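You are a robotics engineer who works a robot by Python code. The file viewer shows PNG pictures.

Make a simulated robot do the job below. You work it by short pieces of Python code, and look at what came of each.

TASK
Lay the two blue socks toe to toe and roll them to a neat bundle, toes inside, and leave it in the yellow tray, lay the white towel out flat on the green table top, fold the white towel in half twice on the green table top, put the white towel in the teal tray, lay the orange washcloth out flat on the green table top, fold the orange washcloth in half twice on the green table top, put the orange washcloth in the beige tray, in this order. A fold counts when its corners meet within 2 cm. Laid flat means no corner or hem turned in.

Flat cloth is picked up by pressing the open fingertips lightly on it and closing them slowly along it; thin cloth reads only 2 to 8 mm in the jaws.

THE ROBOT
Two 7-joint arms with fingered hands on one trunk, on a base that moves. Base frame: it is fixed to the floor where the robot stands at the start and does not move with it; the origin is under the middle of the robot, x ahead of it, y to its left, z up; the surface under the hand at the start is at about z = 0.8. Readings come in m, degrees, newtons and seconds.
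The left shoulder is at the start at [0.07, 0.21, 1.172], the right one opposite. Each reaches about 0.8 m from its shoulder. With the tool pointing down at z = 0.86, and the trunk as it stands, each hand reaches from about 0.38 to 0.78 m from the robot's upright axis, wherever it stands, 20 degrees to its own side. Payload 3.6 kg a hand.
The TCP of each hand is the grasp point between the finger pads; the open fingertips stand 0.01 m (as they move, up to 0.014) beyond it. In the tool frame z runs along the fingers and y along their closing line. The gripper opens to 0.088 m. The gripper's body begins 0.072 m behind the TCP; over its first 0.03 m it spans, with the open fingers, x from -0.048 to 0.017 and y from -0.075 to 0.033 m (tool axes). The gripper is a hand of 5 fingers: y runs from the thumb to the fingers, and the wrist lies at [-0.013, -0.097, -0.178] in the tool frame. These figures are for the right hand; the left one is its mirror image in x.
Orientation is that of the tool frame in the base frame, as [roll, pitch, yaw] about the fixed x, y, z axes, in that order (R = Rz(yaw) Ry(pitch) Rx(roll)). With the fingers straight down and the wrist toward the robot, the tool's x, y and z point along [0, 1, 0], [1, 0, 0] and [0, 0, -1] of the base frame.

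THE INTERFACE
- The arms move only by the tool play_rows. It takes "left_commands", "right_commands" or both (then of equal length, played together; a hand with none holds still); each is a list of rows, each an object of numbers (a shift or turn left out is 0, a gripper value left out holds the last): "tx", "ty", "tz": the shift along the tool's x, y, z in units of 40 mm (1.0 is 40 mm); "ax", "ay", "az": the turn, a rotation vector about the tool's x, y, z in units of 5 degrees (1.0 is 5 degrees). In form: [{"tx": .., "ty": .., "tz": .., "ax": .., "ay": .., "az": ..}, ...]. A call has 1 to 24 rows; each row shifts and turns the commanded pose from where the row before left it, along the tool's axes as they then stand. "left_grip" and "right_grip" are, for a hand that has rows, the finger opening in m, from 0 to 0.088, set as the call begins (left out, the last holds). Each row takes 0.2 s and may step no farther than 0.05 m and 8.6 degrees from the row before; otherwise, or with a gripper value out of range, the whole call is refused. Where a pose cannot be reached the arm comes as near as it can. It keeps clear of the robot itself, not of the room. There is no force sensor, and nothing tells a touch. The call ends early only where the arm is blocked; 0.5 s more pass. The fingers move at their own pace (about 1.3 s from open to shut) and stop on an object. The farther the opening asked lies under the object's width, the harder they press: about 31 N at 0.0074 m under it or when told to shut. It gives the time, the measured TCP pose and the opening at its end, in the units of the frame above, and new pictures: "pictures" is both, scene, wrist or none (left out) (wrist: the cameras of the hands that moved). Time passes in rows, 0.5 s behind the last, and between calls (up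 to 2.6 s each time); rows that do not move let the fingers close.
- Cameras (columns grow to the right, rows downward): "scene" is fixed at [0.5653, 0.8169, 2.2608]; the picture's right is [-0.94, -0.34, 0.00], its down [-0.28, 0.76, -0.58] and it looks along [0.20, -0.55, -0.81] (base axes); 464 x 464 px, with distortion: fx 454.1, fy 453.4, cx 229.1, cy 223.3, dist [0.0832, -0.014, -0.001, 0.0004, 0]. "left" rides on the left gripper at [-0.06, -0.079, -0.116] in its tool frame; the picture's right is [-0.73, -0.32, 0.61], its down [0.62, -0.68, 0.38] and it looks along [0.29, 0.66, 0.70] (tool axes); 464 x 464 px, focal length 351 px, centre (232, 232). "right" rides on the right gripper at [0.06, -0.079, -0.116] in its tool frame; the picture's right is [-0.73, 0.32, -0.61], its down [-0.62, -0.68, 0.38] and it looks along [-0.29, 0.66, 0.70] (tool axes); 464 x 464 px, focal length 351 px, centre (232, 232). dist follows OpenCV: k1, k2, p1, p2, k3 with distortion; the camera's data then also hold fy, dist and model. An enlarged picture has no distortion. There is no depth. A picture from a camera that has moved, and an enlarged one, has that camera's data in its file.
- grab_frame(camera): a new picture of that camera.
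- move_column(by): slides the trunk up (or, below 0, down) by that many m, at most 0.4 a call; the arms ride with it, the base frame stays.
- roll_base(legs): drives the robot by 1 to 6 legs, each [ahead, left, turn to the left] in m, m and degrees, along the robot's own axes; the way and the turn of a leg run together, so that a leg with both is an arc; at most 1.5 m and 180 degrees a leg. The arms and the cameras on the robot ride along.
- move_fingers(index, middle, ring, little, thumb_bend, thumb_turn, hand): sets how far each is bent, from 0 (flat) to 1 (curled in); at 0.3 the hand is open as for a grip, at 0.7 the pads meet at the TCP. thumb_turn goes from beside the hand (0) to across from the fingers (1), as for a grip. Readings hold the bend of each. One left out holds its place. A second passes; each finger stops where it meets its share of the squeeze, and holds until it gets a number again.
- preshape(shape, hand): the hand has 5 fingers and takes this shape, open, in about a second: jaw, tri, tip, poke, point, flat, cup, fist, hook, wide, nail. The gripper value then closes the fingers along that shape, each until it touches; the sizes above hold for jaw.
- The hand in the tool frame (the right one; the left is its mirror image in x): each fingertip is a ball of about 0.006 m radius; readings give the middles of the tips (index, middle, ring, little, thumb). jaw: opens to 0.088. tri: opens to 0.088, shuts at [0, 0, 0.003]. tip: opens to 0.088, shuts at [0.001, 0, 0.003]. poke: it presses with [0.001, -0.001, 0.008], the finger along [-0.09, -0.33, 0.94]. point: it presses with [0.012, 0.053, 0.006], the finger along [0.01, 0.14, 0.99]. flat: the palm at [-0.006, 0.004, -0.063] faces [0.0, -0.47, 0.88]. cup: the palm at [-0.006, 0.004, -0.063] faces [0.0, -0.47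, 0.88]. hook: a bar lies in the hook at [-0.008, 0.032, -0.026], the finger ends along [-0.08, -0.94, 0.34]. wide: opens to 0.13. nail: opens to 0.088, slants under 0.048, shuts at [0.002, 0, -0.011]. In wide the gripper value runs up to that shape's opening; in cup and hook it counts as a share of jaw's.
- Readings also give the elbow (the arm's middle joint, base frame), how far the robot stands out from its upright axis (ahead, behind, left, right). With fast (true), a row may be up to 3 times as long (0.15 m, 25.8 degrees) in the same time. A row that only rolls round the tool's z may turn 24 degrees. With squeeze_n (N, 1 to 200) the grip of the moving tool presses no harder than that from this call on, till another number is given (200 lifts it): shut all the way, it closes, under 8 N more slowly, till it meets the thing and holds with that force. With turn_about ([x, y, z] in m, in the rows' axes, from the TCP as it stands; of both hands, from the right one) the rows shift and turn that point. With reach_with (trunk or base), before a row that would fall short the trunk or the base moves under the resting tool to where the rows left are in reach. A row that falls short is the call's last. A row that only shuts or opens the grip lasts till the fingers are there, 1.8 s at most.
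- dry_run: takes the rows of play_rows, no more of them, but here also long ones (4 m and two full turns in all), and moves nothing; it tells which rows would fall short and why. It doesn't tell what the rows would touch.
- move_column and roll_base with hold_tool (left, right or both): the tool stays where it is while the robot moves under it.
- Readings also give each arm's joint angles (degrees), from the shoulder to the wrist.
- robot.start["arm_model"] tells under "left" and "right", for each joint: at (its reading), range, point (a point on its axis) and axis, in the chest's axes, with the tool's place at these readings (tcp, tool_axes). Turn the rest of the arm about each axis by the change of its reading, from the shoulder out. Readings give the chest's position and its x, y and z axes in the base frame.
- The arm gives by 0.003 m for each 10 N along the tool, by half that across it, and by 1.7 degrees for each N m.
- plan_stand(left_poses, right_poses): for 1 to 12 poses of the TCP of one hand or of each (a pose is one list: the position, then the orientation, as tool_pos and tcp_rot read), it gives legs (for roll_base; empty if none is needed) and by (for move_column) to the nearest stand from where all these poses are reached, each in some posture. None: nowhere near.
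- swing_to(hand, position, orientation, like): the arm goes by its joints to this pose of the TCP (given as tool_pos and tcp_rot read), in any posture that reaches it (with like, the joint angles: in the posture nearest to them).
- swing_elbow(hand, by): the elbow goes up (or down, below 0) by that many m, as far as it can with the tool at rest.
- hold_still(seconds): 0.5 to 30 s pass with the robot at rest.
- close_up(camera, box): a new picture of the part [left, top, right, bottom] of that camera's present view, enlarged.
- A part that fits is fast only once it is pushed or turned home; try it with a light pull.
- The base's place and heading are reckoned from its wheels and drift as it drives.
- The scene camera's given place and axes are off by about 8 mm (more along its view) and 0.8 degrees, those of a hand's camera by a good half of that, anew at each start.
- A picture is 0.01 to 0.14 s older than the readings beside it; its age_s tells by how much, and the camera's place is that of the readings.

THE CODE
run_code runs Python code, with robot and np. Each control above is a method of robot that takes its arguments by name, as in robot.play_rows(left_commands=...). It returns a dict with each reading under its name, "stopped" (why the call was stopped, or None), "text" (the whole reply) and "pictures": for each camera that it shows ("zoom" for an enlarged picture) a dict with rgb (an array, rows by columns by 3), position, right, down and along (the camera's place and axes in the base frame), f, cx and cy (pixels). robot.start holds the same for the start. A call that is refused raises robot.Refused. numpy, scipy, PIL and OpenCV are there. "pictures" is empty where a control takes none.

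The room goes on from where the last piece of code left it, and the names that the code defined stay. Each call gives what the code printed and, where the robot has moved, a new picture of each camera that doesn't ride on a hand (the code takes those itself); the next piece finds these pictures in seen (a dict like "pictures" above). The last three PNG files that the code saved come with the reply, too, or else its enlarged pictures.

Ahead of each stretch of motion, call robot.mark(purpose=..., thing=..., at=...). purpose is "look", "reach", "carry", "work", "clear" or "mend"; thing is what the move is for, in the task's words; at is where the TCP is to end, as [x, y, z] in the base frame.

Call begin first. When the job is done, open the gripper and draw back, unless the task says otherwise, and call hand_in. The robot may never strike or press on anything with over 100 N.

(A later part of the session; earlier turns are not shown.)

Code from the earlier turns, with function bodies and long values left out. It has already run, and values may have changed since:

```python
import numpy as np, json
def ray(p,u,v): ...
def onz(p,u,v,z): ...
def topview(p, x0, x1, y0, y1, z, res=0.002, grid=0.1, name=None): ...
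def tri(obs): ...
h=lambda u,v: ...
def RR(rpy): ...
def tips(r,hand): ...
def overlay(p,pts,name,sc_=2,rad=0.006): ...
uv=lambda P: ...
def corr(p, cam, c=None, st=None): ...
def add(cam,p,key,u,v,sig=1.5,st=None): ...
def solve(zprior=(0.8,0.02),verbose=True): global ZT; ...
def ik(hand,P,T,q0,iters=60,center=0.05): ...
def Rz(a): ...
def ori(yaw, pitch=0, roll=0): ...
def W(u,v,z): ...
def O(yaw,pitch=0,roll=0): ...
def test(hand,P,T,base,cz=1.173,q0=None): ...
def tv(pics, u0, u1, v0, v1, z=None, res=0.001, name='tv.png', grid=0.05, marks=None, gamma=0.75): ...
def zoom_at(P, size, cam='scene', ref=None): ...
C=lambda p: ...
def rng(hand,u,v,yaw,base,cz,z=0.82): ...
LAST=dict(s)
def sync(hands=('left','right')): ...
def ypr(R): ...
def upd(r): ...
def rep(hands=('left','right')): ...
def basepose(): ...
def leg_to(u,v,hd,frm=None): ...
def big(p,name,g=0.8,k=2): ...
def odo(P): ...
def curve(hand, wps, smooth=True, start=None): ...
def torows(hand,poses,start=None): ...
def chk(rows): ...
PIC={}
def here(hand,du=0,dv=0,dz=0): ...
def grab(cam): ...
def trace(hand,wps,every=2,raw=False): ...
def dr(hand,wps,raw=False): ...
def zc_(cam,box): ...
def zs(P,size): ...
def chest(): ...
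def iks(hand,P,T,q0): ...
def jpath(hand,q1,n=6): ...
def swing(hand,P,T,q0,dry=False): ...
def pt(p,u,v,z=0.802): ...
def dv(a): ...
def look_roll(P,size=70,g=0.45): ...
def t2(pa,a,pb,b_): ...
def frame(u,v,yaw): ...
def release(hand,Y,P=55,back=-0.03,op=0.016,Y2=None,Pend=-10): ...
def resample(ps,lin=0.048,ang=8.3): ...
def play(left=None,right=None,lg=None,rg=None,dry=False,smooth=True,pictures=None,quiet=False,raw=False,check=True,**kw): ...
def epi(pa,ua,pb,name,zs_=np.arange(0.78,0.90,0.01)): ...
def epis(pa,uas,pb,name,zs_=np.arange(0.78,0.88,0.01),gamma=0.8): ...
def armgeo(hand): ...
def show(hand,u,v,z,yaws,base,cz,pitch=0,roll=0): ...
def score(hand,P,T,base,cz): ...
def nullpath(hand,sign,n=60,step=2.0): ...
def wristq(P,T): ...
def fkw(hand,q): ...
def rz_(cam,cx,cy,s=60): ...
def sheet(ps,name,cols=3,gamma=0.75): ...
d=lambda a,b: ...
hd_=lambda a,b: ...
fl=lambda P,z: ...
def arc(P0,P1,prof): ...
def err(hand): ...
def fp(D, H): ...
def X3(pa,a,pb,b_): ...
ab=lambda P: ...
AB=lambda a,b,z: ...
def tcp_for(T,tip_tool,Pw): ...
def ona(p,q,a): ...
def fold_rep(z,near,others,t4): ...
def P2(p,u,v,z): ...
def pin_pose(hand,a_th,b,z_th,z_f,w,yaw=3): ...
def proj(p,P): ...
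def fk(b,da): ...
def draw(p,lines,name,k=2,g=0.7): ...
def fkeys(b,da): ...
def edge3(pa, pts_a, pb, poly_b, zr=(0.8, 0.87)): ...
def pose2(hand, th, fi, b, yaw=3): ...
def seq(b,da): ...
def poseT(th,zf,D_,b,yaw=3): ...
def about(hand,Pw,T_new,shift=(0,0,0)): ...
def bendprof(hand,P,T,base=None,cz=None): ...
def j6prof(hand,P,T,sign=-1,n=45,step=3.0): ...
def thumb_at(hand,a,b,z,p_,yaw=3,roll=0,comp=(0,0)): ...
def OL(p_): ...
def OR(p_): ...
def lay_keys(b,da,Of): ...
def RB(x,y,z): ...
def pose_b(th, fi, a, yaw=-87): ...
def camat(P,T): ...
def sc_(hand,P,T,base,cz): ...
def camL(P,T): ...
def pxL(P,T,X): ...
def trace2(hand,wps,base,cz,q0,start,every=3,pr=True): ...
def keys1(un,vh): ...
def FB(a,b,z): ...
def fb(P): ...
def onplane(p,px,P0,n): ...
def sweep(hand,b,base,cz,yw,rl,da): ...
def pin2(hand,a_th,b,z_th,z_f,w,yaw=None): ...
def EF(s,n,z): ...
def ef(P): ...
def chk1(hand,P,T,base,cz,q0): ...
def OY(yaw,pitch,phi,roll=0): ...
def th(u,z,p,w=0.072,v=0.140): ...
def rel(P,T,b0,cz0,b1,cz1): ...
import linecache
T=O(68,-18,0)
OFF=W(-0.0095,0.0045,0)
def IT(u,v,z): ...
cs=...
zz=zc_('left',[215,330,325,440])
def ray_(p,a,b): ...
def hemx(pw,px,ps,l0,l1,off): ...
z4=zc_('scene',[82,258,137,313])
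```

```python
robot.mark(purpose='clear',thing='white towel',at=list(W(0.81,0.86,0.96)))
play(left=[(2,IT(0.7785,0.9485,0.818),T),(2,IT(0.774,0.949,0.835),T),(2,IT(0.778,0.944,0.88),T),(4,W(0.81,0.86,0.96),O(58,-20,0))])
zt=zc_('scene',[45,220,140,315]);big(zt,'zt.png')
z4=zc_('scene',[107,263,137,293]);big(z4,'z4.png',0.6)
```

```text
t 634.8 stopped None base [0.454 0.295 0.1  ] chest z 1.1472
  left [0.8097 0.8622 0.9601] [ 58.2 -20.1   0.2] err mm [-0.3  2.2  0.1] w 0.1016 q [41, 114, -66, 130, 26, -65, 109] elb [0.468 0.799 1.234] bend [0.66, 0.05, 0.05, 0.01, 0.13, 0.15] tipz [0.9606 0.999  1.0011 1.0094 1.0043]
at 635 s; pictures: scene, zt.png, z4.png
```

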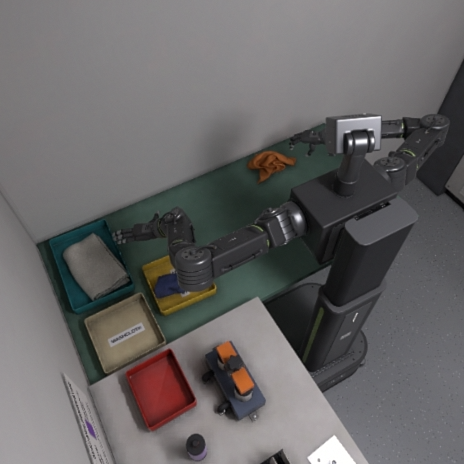

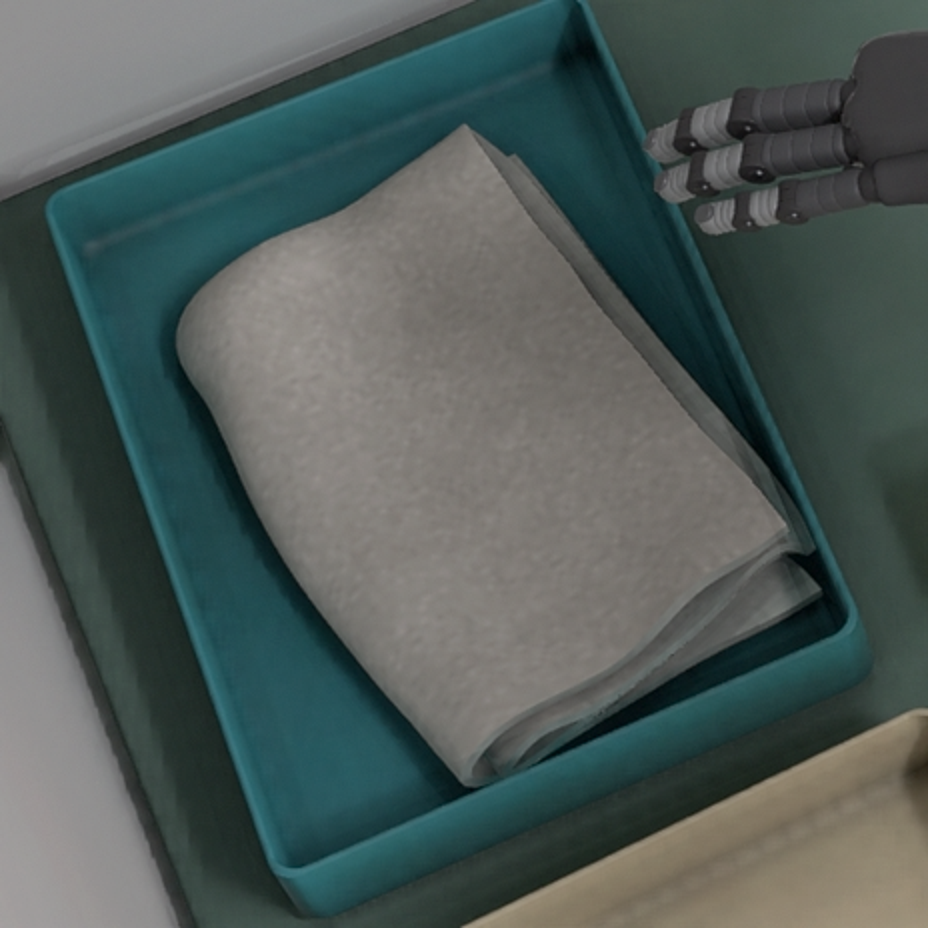

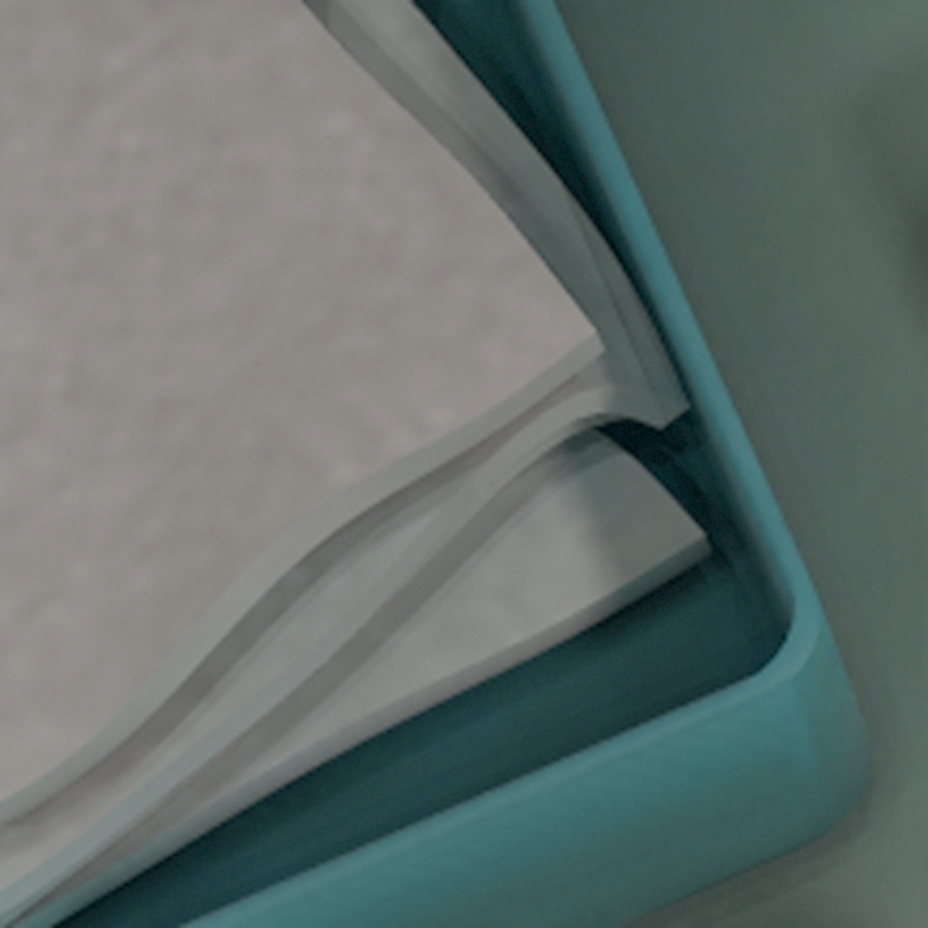

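```python
zz=zc_('left',[215,330,325,440]);big(zz,'zz.png',0.6)
for zt_ in (0.823,0.83,0.835):
    cs={nm:uv(P2(z4,a,b,z)) for nm,(a,b),z in [('top',(597,330),zt_),('2nd',(686,405),0.815),('bot',(708,537),0.8075)]}
    for k,v in cs.items():print(k,v.round(4),[round(float(np.linalg.norm((v-w)[:2])),4) for w in cs.values()])
```

```text
top [0.799 0.935 0.823] [0.0, 0.0108, 0.0221]
2nd [0.79  0.929 0.815] [0.0108, 0.0, 0.0136]
bot [0.777 0.933 0.808] [0.0221, 0.0136, 0.0]
top [0.795 0.935 0.83 ] [0.0, 0.0078, 0.0181]
2nd [0.79  0.929 0.815] [0.0078, 0.0, 0.0136]
bot [0.777 0.933 0.808] [0.0181, 0.0136, 0.0]
top [0.792 0.935 0.835] [0.0, 0.0063, 0.0151]
2nd [0.79  0.929 0.815] [0.0063, 0.0, 0.0136]
bot [0.777 0.933 0.808] [0.0151, 0.0136, 0.0]
at 635 s; pictures: zz.png
```

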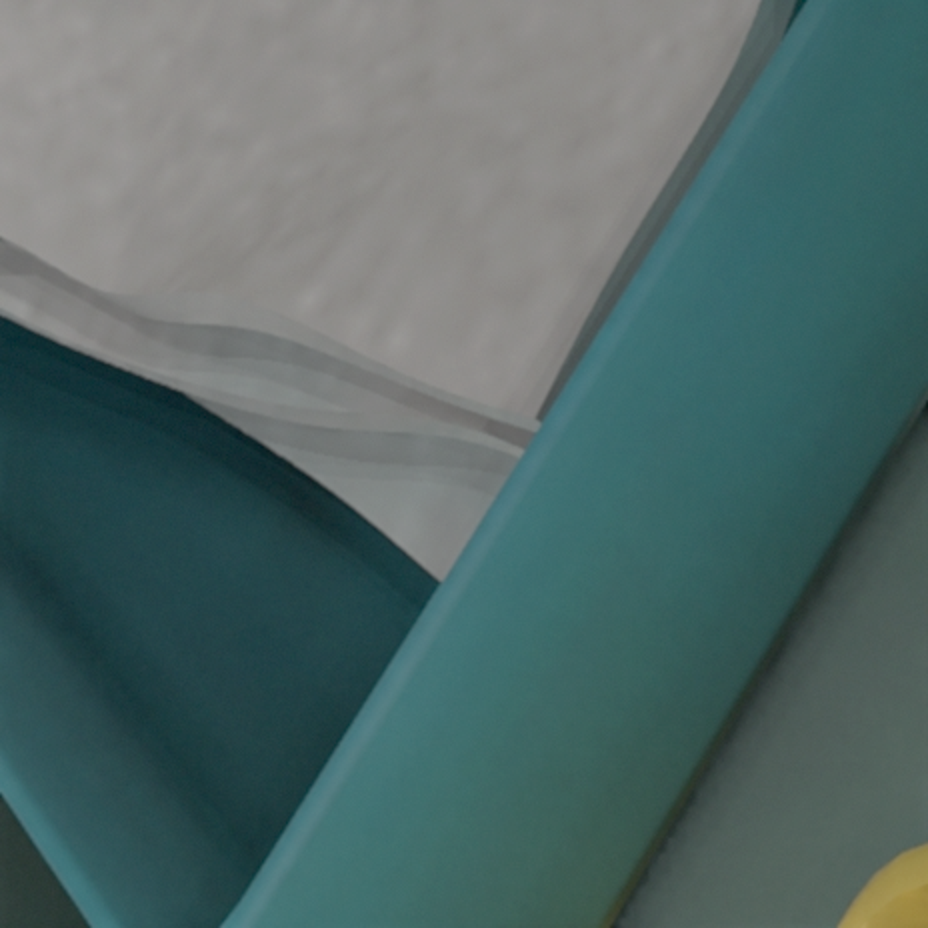

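```python
def tri2(pw,a,ps,b,off):
    C,d1=ray_(pw,*a);S,d2=ray_(ps,*b);S=S+off
    t=np.linalg.lstsq(np.c_[d1,-d2],S-C,rcond=None)[0];A=C+t[0]*d1;B=S+t[1]*d2
    return uv(B-off).round(4),np.linalg.norm(A-B).round(4)
print(tri2(zz,(537,418),z4,(597,330),OFF))
print('bot',uv(hemx(zz,(440,580),z4,(708,537),(440,680),OFF)).round(4))
print('top',uv(hemx(zz,(535,417),z4,(597,330),(440,430),OFF)).round(4))
```

```text
(array([0.794, 0.935, 0.831]), np.float64(0.0032))
bot [0.776 0.964 0.805]
top [0.796 0.944 0.825]
at 635 s; pictures: none, as the robot has not moved
```

```python
zw=zc_('scene',[240,135,305,200]);big(zw,'zw.png',0.7)
pr=grab('right');big(pr,'pr.png',0.7)
import os
print([f for f in sorted(os.listdir('.')) if f.endswith('.png')][:100])
```

```text
['L0.png', 'R0.png', 'S0.png', 'a.png', 'b.png', 'c.png', 'df.png', 'e.png', 'e1.png', 'e2.png', 'e3.png', 'l.png', 'l0.png', 'l2.png', 'o1.png', 'o2.png', 'o3.png', 'pl.png', 'pr.png', 'r.png', 's.png', 's0.png', 'sF.png', 'sM.png', 'sN.png', 'top.png', 'tv.png', 'tv2.png', 'z.png', 'z2.png', 'z4.png', 'z5.png', 'z6.png', 'zl.png', 'zr.png', 'zt.png', 'zw.png', 'zz.png']
at 635 s; pictures: zw.png, pr.png
```

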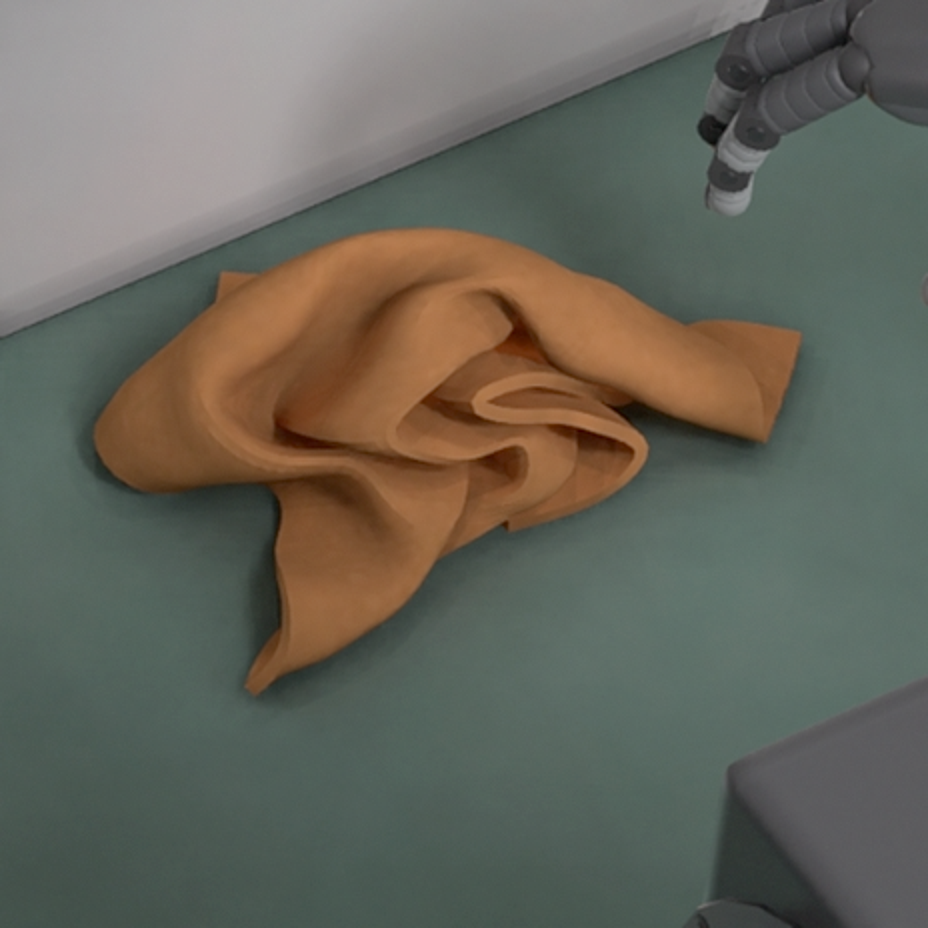

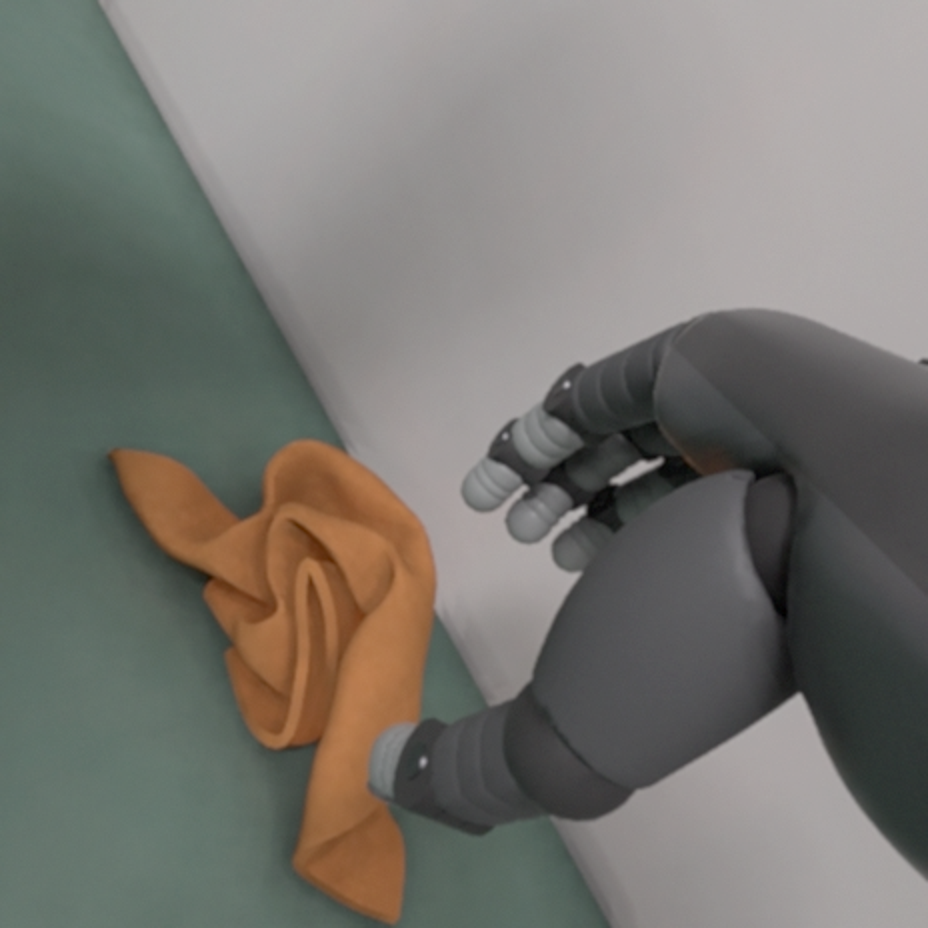

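```python
keys=[k for k in linecache.cache if k.startswith('code') or k.startswith('<code')]
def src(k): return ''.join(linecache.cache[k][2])
keys=sorted(keys,key=lambda s:int(''.join(c for c in s if c.isdigit())))
print(len(keys),keys[:2],keys[-1])
hits=[k for k in keys if '180,24,68' in src(k)];print(hits)
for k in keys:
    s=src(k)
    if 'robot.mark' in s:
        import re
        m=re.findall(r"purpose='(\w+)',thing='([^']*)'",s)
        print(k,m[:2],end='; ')
```

```text
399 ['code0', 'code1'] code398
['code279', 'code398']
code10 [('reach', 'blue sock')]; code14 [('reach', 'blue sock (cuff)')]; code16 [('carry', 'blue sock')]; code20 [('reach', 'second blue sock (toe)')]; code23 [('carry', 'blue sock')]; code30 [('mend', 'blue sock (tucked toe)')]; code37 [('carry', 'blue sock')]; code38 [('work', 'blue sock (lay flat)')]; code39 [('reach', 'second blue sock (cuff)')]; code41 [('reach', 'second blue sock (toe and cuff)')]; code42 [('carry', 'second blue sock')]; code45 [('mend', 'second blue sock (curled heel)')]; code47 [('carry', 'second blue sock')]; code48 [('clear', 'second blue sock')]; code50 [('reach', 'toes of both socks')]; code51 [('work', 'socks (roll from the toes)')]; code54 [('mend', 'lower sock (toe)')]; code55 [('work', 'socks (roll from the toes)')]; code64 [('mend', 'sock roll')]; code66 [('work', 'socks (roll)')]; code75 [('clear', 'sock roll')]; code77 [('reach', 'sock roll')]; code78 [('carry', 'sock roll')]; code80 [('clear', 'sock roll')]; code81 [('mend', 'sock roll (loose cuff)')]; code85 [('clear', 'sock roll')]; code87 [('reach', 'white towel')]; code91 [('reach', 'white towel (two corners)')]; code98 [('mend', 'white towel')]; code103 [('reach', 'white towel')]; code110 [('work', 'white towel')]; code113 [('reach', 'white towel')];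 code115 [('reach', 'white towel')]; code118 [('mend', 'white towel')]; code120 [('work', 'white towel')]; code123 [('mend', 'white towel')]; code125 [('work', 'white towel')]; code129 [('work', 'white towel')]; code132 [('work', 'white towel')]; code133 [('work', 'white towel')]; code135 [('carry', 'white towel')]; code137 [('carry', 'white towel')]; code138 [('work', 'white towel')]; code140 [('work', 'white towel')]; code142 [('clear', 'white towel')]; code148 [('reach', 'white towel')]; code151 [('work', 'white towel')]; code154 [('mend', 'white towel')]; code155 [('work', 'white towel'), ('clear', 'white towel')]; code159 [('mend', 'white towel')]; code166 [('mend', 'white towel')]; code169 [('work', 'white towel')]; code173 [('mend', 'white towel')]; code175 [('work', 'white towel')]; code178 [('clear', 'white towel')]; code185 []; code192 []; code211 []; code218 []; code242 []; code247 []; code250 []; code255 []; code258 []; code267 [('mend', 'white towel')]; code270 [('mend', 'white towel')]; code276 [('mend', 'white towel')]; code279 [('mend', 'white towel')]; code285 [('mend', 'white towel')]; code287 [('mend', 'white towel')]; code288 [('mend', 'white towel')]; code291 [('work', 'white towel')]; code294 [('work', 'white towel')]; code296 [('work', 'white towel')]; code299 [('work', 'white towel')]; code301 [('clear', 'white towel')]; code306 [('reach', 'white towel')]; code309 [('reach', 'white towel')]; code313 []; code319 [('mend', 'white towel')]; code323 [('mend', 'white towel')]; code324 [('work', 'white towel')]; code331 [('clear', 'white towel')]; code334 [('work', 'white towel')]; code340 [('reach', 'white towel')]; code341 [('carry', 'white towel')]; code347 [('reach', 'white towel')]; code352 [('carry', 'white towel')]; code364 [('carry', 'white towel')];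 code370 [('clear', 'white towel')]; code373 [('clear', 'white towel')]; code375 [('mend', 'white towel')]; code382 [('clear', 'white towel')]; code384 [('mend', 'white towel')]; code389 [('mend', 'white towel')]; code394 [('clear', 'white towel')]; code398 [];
at 635 s; pictures: none, as the robot has not moved
```

```python
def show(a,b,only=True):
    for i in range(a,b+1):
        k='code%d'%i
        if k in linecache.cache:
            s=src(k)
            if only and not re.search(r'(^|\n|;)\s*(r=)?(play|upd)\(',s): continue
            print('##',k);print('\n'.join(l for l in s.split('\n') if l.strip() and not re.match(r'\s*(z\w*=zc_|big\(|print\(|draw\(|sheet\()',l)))
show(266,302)
```

```text
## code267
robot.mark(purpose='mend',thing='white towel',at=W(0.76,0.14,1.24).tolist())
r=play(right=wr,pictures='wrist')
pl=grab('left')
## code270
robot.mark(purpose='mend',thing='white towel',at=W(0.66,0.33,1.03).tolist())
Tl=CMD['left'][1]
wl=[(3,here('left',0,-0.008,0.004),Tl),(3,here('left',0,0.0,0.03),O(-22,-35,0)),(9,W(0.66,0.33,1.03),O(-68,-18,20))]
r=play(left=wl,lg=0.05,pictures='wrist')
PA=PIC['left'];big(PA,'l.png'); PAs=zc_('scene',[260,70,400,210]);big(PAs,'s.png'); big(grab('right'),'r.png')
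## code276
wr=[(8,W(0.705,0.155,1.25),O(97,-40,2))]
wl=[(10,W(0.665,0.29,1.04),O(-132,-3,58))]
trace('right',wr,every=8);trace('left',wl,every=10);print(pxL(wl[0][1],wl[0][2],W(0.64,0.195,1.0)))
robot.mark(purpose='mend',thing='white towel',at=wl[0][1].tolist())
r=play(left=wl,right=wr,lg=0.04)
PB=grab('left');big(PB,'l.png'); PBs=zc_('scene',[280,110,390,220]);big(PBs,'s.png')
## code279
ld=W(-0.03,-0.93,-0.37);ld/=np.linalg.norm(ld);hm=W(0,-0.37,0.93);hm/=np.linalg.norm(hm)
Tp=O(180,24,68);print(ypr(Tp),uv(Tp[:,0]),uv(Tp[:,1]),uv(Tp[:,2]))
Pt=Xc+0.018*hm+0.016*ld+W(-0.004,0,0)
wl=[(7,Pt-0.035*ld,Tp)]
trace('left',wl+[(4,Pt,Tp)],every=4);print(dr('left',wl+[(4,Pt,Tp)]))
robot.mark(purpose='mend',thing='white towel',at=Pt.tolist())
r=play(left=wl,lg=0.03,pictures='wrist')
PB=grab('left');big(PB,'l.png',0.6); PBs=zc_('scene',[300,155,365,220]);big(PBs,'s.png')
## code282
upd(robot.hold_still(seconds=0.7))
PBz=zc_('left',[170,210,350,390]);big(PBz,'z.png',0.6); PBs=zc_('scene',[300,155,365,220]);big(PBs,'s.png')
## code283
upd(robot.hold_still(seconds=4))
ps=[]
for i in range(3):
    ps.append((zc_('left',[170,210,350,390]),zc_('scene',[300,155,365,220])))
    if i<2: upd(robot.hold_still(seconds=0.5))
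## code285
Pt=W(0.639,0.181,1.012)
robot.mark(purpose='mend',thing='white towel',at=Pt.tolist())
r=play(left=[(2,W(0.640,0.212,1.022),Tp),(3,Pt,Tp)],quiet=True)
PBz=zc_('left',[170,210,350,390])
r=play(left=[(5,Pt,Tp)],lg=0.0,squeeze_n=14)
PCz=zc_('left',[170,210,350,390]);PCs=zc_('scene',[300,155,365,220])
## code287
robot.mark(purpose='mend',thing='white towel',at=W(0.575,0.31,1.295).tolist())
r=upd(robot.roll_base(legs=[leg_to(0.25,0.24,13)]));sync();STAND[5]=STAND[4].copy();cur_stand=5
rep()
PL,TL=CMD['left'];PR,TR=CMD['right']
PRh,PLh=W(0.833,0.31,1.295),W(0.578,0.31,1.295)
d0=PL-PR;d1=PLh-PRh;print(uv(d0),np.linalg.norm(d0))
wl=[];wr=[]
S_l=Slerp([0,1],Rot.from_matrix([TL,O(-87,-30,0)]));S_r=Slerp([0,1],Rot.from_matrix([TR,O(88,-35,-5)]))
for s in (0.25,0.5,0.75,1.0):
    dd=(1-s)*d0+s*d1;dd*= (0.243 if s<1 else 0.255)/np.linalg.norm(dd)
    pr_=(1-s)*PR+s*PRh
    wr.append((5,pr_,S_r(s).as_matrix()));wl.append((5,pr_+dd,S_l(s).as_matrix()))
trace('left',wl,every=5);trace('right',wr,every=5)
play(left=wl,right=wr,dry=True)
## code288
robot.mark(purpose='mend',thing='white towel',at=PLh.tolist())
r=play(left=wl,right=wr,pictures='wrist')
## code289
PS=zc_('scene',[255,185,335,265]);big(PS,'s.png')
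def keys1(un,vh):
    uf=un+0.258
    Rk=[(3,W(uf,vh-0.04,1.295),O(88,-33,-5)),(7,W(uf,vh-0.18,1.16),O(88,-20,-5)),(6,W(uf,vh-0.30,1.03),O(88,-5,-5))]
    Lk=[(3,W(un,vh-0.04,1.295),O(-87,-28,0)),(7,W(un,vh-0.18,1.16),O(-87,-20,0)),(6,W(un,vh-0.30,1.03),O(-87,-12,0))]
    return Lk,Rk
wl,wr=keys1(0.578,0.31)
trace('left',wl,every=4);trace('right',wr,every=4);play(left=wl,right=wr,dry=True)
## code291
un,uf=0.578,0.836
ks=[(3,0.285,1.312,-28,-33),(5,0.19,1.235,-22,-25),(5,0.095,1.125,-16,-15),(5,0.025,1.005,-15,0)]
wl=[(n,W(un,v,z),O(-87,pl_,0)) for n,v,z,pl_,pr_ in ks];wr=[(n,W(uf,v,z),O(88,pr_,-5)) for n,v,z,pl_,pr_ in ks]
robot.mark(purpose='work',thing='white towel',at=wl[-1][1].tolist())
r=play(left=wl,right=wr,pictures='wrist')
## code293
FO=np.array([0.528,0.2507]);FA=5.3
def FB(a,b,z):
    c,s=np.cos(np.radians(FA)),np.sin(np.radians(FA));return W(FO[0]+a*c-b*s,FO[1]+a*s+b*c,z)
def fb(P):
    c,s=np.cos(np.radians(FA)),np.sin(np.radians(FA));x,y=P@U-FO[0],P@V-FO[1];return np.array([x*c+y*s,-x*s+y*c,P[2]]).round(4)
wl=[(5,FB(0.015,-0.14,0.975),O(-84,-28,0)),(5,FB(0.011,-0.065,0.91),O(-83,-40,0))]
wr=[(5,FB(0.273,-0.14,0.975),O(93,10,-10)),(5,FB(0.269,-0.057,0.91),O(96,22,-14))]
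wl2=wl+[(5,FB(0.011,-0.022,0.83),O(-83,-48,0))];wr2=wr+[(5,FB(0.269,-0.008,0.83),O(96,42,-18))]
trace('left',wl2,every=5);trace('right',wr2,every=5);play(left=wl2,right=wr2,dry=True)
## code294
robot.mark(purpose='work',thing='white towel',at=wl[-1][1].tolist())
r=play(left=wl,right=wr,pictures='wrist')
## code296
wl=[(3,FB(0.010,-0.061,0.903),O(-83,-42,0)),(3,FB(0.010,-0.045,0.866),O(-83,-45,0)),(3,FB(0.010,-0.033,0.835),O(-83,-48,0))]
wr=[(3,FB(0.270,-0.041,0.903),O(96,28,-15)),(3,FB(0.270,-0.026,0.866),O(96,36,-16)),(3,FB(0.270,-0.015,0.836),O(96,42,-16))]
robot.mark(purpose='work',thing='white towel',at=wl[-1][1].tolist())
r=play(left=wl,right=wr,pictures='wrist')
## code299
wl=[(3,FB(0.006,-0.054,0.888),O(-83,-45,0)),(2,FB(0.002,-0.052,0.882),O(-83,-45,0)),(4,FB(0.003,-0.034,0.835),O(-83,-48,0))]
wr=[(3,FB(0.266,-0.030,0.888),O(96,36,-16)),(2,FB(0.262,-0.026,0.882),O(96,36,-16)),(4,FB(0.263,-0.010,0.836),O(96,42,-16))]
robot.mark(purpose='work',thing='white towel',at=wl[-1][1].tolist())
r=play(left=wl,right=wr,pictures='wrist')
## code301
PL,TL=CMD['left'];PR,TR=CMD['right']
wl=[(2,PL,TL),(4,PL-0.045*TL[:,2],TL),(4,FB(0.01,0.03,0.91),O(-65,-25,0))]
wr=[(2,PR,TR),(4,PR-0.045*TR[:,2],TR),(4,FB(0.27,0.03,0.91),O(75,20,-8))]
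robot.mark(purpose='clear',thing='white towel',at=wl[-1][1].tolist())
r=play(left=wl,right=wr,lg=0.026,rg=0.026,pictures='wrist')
at 635 s; pictures: none, as the robot has not moved
```

```python
za=zc_('scene',[278,148,302,172]);big(za,'z2.png',0.7)
zb=zc_('right',[120,354,230,464]);big(zb,'zz.png',0.7)
print(tri2(pr,(397,920),zw,(801,332),W(-0.0095,0.0045,0)))
print(tri2(pr,(397,920),zw,(801,332),W(0,0,0)))
for nm,a,b in [('w2',(397,920),(801,332)),('k',(295,863),(765,440)),('w3',(226,652),(510,528)),('w1',(108,455),(248,688))]:
    print(nm,uv(P2(pr,*a,0.802)),uv(P2(zw,*b,0.802)),tri2(pr,a,zw,b,W(-0.0095,0.0045,0)))
```

```text
(array([0.972, 0.09 , 0.822]), np.float64(0.0079))
(array([0.969, 0.093, 0.826]), np.float64(0.0001))
w2 [0.991 0.09  0.802] [0.987 0.078 0.802] (array([0.972, 0.09 , 0.822]), np.float64(0.0079))
k [0.959 0.125 0.802] [0.955 0.112 0.802] (array([0.945, 0.12 , 0.816]), np.float64(0.0101))
w3 [0.965 0.207 0.802] [0.963 0.198 0.802] (array([0.961, 0.2  , 0.805]), np.float64(0.009))
w1 [0.947 0.305 0.802] [0.948 0.298 0.802] (array([0.948, 0.298, 0.802]), np.float64(0.0071))
at 635 s; pictures: z2.png, zz.png
```

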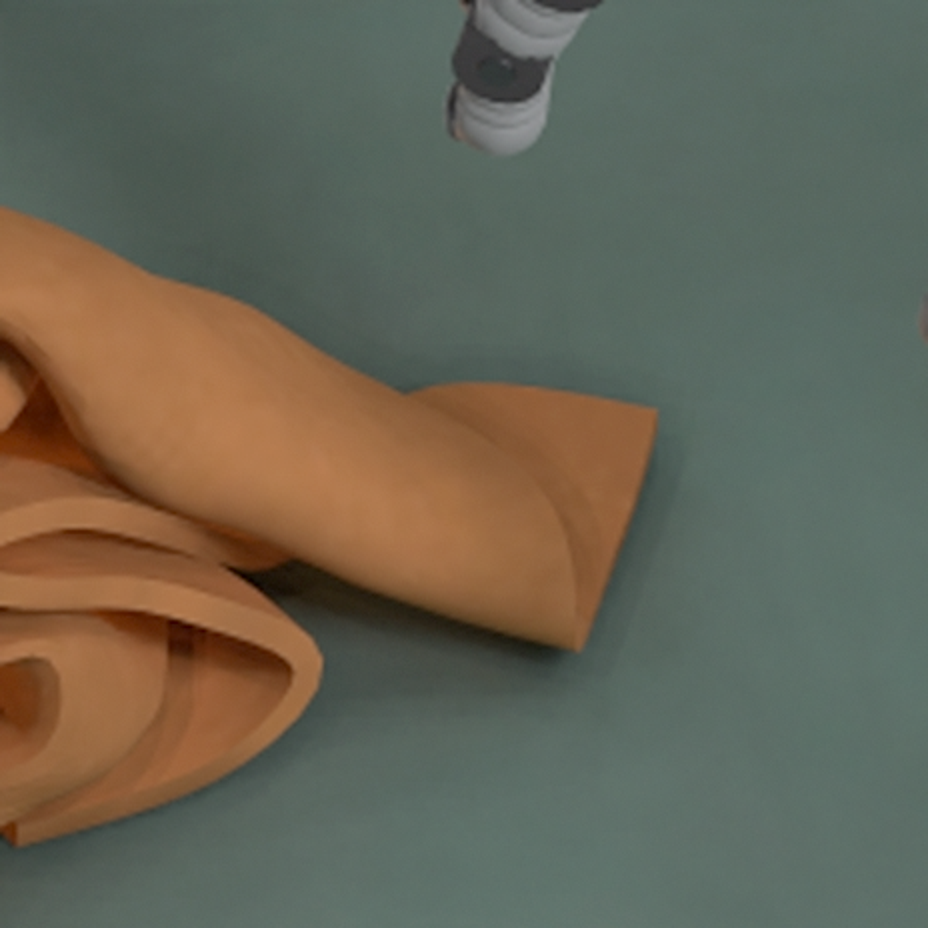

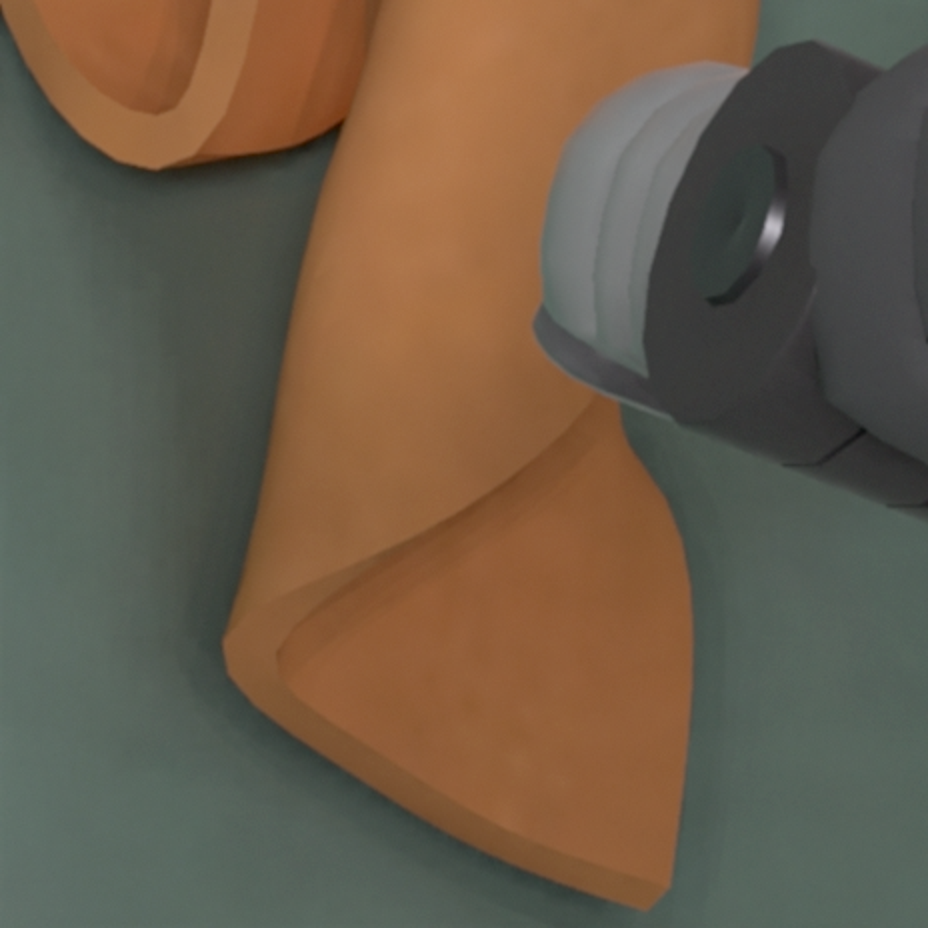

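```python
for off in [W(0,0.008,0),W(0.002,0.004,0),W(-0.004,0.006,0)]:
    print(uv(off))
    for nm,pa,a,pb,b in [('w2',zb,(668,885),za,(657,410)),('k',zb,(232,670),za,(581,650)),('w3',pr,(226,652),za,(17,843)),('w1',pr,(108,455),zw,(248,688)),('loop',zb,(150,165),za,(320,670))]:
        X,e=tri2(pa,a,pb,b,off);print('  ',nm,X+uv(off),e)
for p,pb in [(pr,zw)]:
    t=tips(LAST,'right');print([uv(x) for x in t])
zs_=zc_('scene',[280,125,330,175]);draw(zs_,[([x],'red') for x in tips(LAST,'right')],'z2.png')
print(uv(np.array(pr['position'])))
```

```text
[-0.     0.008  0.   ]
   w2 [0.979 0.092 0.812] 0.003
   k [0.95  0.124 0.807] 0.0034
   w3 [0.962 0.206 0.802] 0.0024
   w1 [0.948 0.306 0.802] 0.0006
   loop [0.958 0.162 0.816] 0.0002
[0.002 0.004 0.   ]
   w2 [0.977 0.092 0.818] 0.0007
   k [0.948 0.123 0.814] 0.0016
   w3 [0.961 0.205 0.806] 0.0006
   w1 [0.947 0.304 0.805] 0.0023
   loop [0.956 0.161 0.821] 0.0017
[-0.004  0.006  0.   ]
   w2 [0.971 0.094 0.817] 0.0054
   k [0.944 0.124 0.811] 0.0065
   w3 [0.957 0.205 0.803] 0.0055
   w1 [0.944 0.304 0.802] 0.0026
   loop [0.952 0.161 0.819] 0.0032
[array([0.925, 0.173, 0.96 ]), array([0.936, 0.163, 0.962]), array([0.944, 0.152, 0.963]), array([0.95 , 0.14 , 0.974]), array([0.883, 0.127, 0.939])]
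[0.782 0.12  1.033]
at 635 s; pictures: z2.png
```

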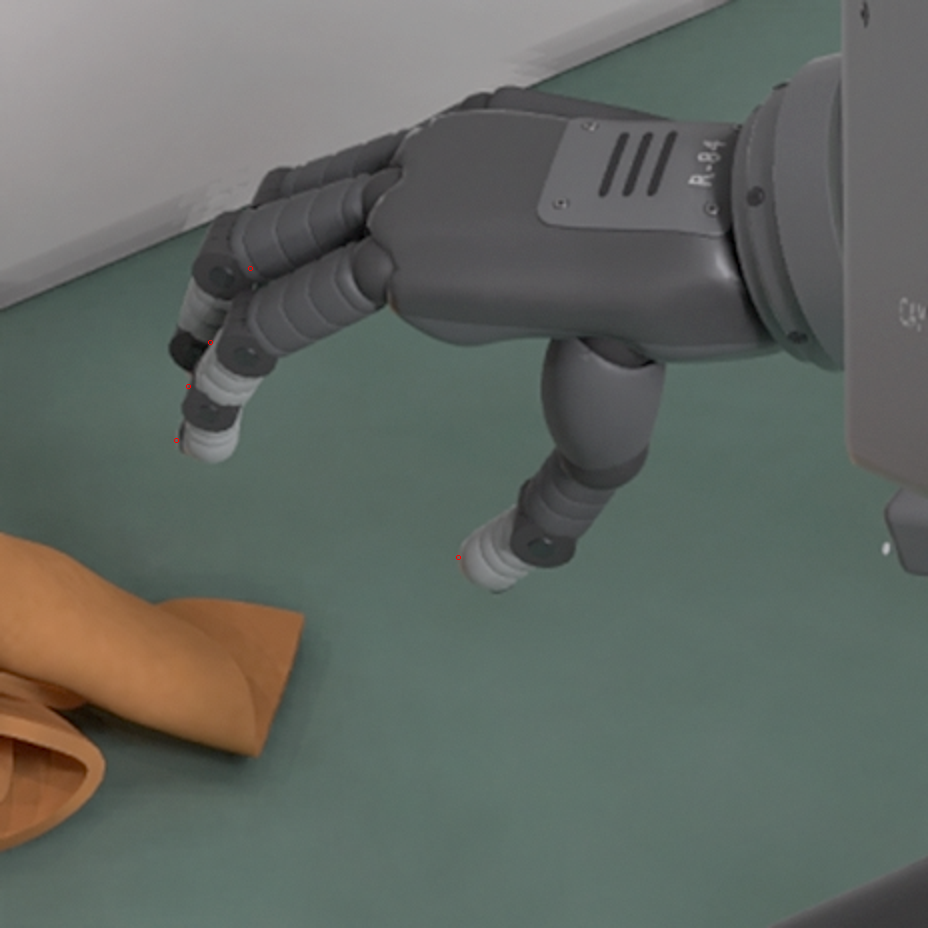

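```python
vc=0.08
poses=[('L lay0','left',W(0.80,vc+0.125,1.10),O(0,-35)),('R lay0','right',W(0.80,vc-0.125,1.10),O(0,-35)),
('L lay1','left',W(0.52,vc+0.125,0.83),O(0,-48)),('R lay1','right',W(0.52,vc-0.125,0.83),O(0,-48)),
('L far','left',W(0.78,vc+0.125,0.808),O(0,8)),('R far','right',W(0.78,vc-0.125,0.808),O(0,8)),
('L t+','left',W(0.525,vc+0.135,0.81),O(-87,0)),('R t+','right',W(0.63,vc+0.135,0.81),O(88,0)),
('L t-','left',W(0.525,vc-0.135,0.81),O(-87,0)),('R t-','right',W(0.63,vc-0.135,0.81),O(88,0)),
('L t+e','left',W(0.525,vc+0.125,0.835),O(-87,-45)),('R t+e','right',W(0.63,vc+0.125,0.835),O(88,40,-15)),
('L t-e','left',W(0.525,vc-0.125,0.835),O(-87,40,10)),('R t-e','right',W(0.63,vc-0.125,0.835),O(88,-45)),
('R hang','right',W(0.66,0.02,1.24),O(20,-35))]
for bu in (0.08,0.12,0.16):
  for cz in (1.15,1.258):
    print(bu,cz,[(nm,sc_(hd,P,T_,(bu,vc,0),cz)) for nm,hd,P,T_ in poses])
```

```text
0.08 1.15 [('L lay0', (36, 0.478)), ('R lay0', (36, 0.478)), ('L lay1', (70, 0.333)), ('R lay1', (70, 0.333)), ('L far', (40, 0.586)), ('R far', (40, 0.586)), ('L t+', (26, 0.418)), ('R t+', (43, 0.573)), ('L t-', (18, 0.486)), ('R t-', (45, 0.518)), ('L t+e', (57, 0.471)), ('R t+e', (66, 0.594)), ('L t-e', (61, 0.533)), ('R t-e', (75, 0.563)), ('R hang', (29, 0.397))]
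0.08 1.258 [('L lay0', (39, 0.482)), ('R lay0', (39, 0.481)), ('L lay1', (32, 0.426)), ('R lay1', (31, 0.426)), ('L far', (999, 0.623)), ('R far', (999, 0.623)), ('L t+', (24, 0.471)), ('R t+', (999, 0.613)), ('L t-', (17, 0.532)), ('R t-', (47, 0.562)), ('L t+e', (67, 0.538)), ('R t+e', (999, 0.625)), ('L t-e', (54, 0.567)), ('R t-e', (999, 0.62)), ('R hang', (33, 0.361))]
0.12 1.15 [('L lay0', (42, 0.439)), ('R lay0', (41, 0.439)), ('L lay1', (78, 0.314)), ('R lay1', (77, 0.313)), ('L far', (36, 0.548)), ('R far', (35, 0.548)), ('L t+', (20, 0.382)), ('R t+', (32, 0.539)), ('L t-', (12, 0.455)), ('R t-', (38, 0.48)), ('L t+e', (53, 0.44)), ('R t+e', (61, 0.565)), ('L t-e', (59, 0.507)), ('R t-e', (67, 0.529)), ('R hang', (32, 0.363))]
0.12 1.258 [('L lay0', (46, 0.443)), ('R lay0', (45, 0.442)), ('L lay1', (38, 0.411)), ('R lay1', (37, 0.411)), ('L far', (30, 0.587)), ('R far', (29, 0.587)), ('L t+', (17, 0.439)), ('R t+', (35, 0.581)), ('L t-', (8, 0.504)), ('R t-', (37, 0.527)), ('L t+e', (62, 0.511)), ('R t+e', (999, 0.597)), ('L t-e', (52, 0.543)), ('R t-e', (83, 0.589)), ('R hang', (38, 0.323))]
0.16 1.15 [('L lay0', (47, 0.4)), ('R lay0', (47, 0.399)), ('L lay1', (999, 0.299)), ('R lay1', (999, 0.298)), ('L far', (35, 0.51)), ('R far', (35, 0.51)), ('L t+', (14, 0.346)), ('R t+', (23, 0.506)), ('L t-', (9, 0.426)), ('R t-', (31, 0.443)), ('L t+e', (49, 0.41)), ('R t+e', (60, 0.537)), ('L t-e', (59, 0.483)), ('R t-e', (61, 0.496)), ('R hang', (36, 0.33))]
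0.16 1.258 [('L lay0', (52, 0.404)), ('R lay0', (52, 0.403)), ('L lay1', (999, 0.4)), ('R lay1', (999, 0.4)), ('L far', (27, 0.552)), ('R far', (27, 0.552)), ('L t+', (10, 0.408)), ('R t+', (23, 0.551)), ('L t-', (2, 0.478)), ('R t-', (29, 0.493)), ('L t+e', (57, 0.485)), ('R t+e', (53, 0.571)), ('L t-e', (51, 0.52)), ('R t-e', (73, 0.559)), ('R hang', (43, 0.286))]
at 635 s; pictures: none, as the robot has not moved
```

```python
Tg=O(42,-25,0);nn=W(np.cos(np.radians(42)),np.sin(np.radians(42)),0)
hp=W(0.968,0.104,0)
def TH(s,z,w=0.035,T=Tg,hp_=None): return tcp_for(T,[0,-(w/2+0.0062),0.002],(hp if hp_ is None else hp_)+s*nn+W(0,0,z))
wr=[(6,TH(-0.03,0.875),O(42,-23,0)),(4,TH(-0.02,0.828),Tg)]
wl=[(5,W(0.89,0.70,0.985),O(20,-22,0)),(6,W(0.95,0.52,0.985),O(-25,-25,0))]
trace('left',wl,3);trace('right',wr+[(3,TH(0,0.806),Tg)],3)
robot.mark(purpose='reach',thing='orange washcloth',at=list(TH(0,0.806)))
play(left=wl,right=wr,lg=0.035,rg=0.035,pictures='wrist')
pr2=PIC['right']
draw(pr2,[([W(0.979,0.092,0.813),W(0.950,0.124,0.808)],'blue'),([hp+W(0,0,0.805)],'red')],'pr.png');big(PIC['left'],'pl.png')
za=zc_('scene',[275,140,315,180]);big(za,'z2.png',0.7)
```

```text
3 [ 38. 110. -56. 138.  24. -60. 100.] 0.0 0.0 elb [0.486 0.804 1.223] wr [0.728 0.684 1.11 ]
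6 [ 36. 102. -49. 139.  24. -52.  86.] 0.0 0.0 elb [0.517 0.813 1.19 ] wr [0.746 0.648 1.112]
9 [ 35.  88. -43. 136.  32. -43.  63.] 0.0 0.0 elb [0.561 0.814 1.133] wr [0.778 0.619 1.108]
3 [ 67.  75. -84. 124.  58. -23.  21.] 0.0 0.0 elb [ 0.628 -0.201  1.108] wr [ 8.34e-01 -1.00e-03  1.05e+00]
6 [ 62.  72. -83. 116.  63. -16.  11.] 0.0 0.0 elb [ 0.634 -0.196  1.094] wr [ 0.851 -0.018  1.013]
9 [ 53.  69. -80. 111.  57. -11.  13.] 0.0 0.0 elb [ 0.64  -0.189  1.071] wr [ 0.854 -0.016  0.972]
12 [ 49.  64. -78. 106.  54. -10.  12.] 0.0 0.0 elb [ 0.651 -0.177  1.049] wr [ 0.865 -0.006  0.944]
t 637.7 stopped None base [0.454 0.295 0.1  ] chest z 1.1512
  left [0.947  0.5181 0.9846] [-25.3 -24.9   0.3] err mm [-3.  -1.9 -0.4] w 0.035 q [43, 79, -50, 132, 43, -37, 43] elb [0.594 0.803 1.107] bend [0.54, 0.54, 0.54, 0.54, 0.54, 1.0] tipz [0.991  0.9915 0.9955 1.0048 0.9723]
  right [0.9689 0.1037 0.84  ] [ 42.2 -24.9  -0.2] err mm [ 0.5 -0.7  0.2] w 0.0353 q [55, 68, -84, 110, 48, -8, 20] elb [ 0.648 -0.188  1.069] bend [0.54, 0.54, 0.53, 0.54, 0.53, 1.0] tipz [0.8463 0.8469 0.8496 0.86   0.8277]
at 638 s; pictures: scene, pr.png, pl.png, z2.png
```

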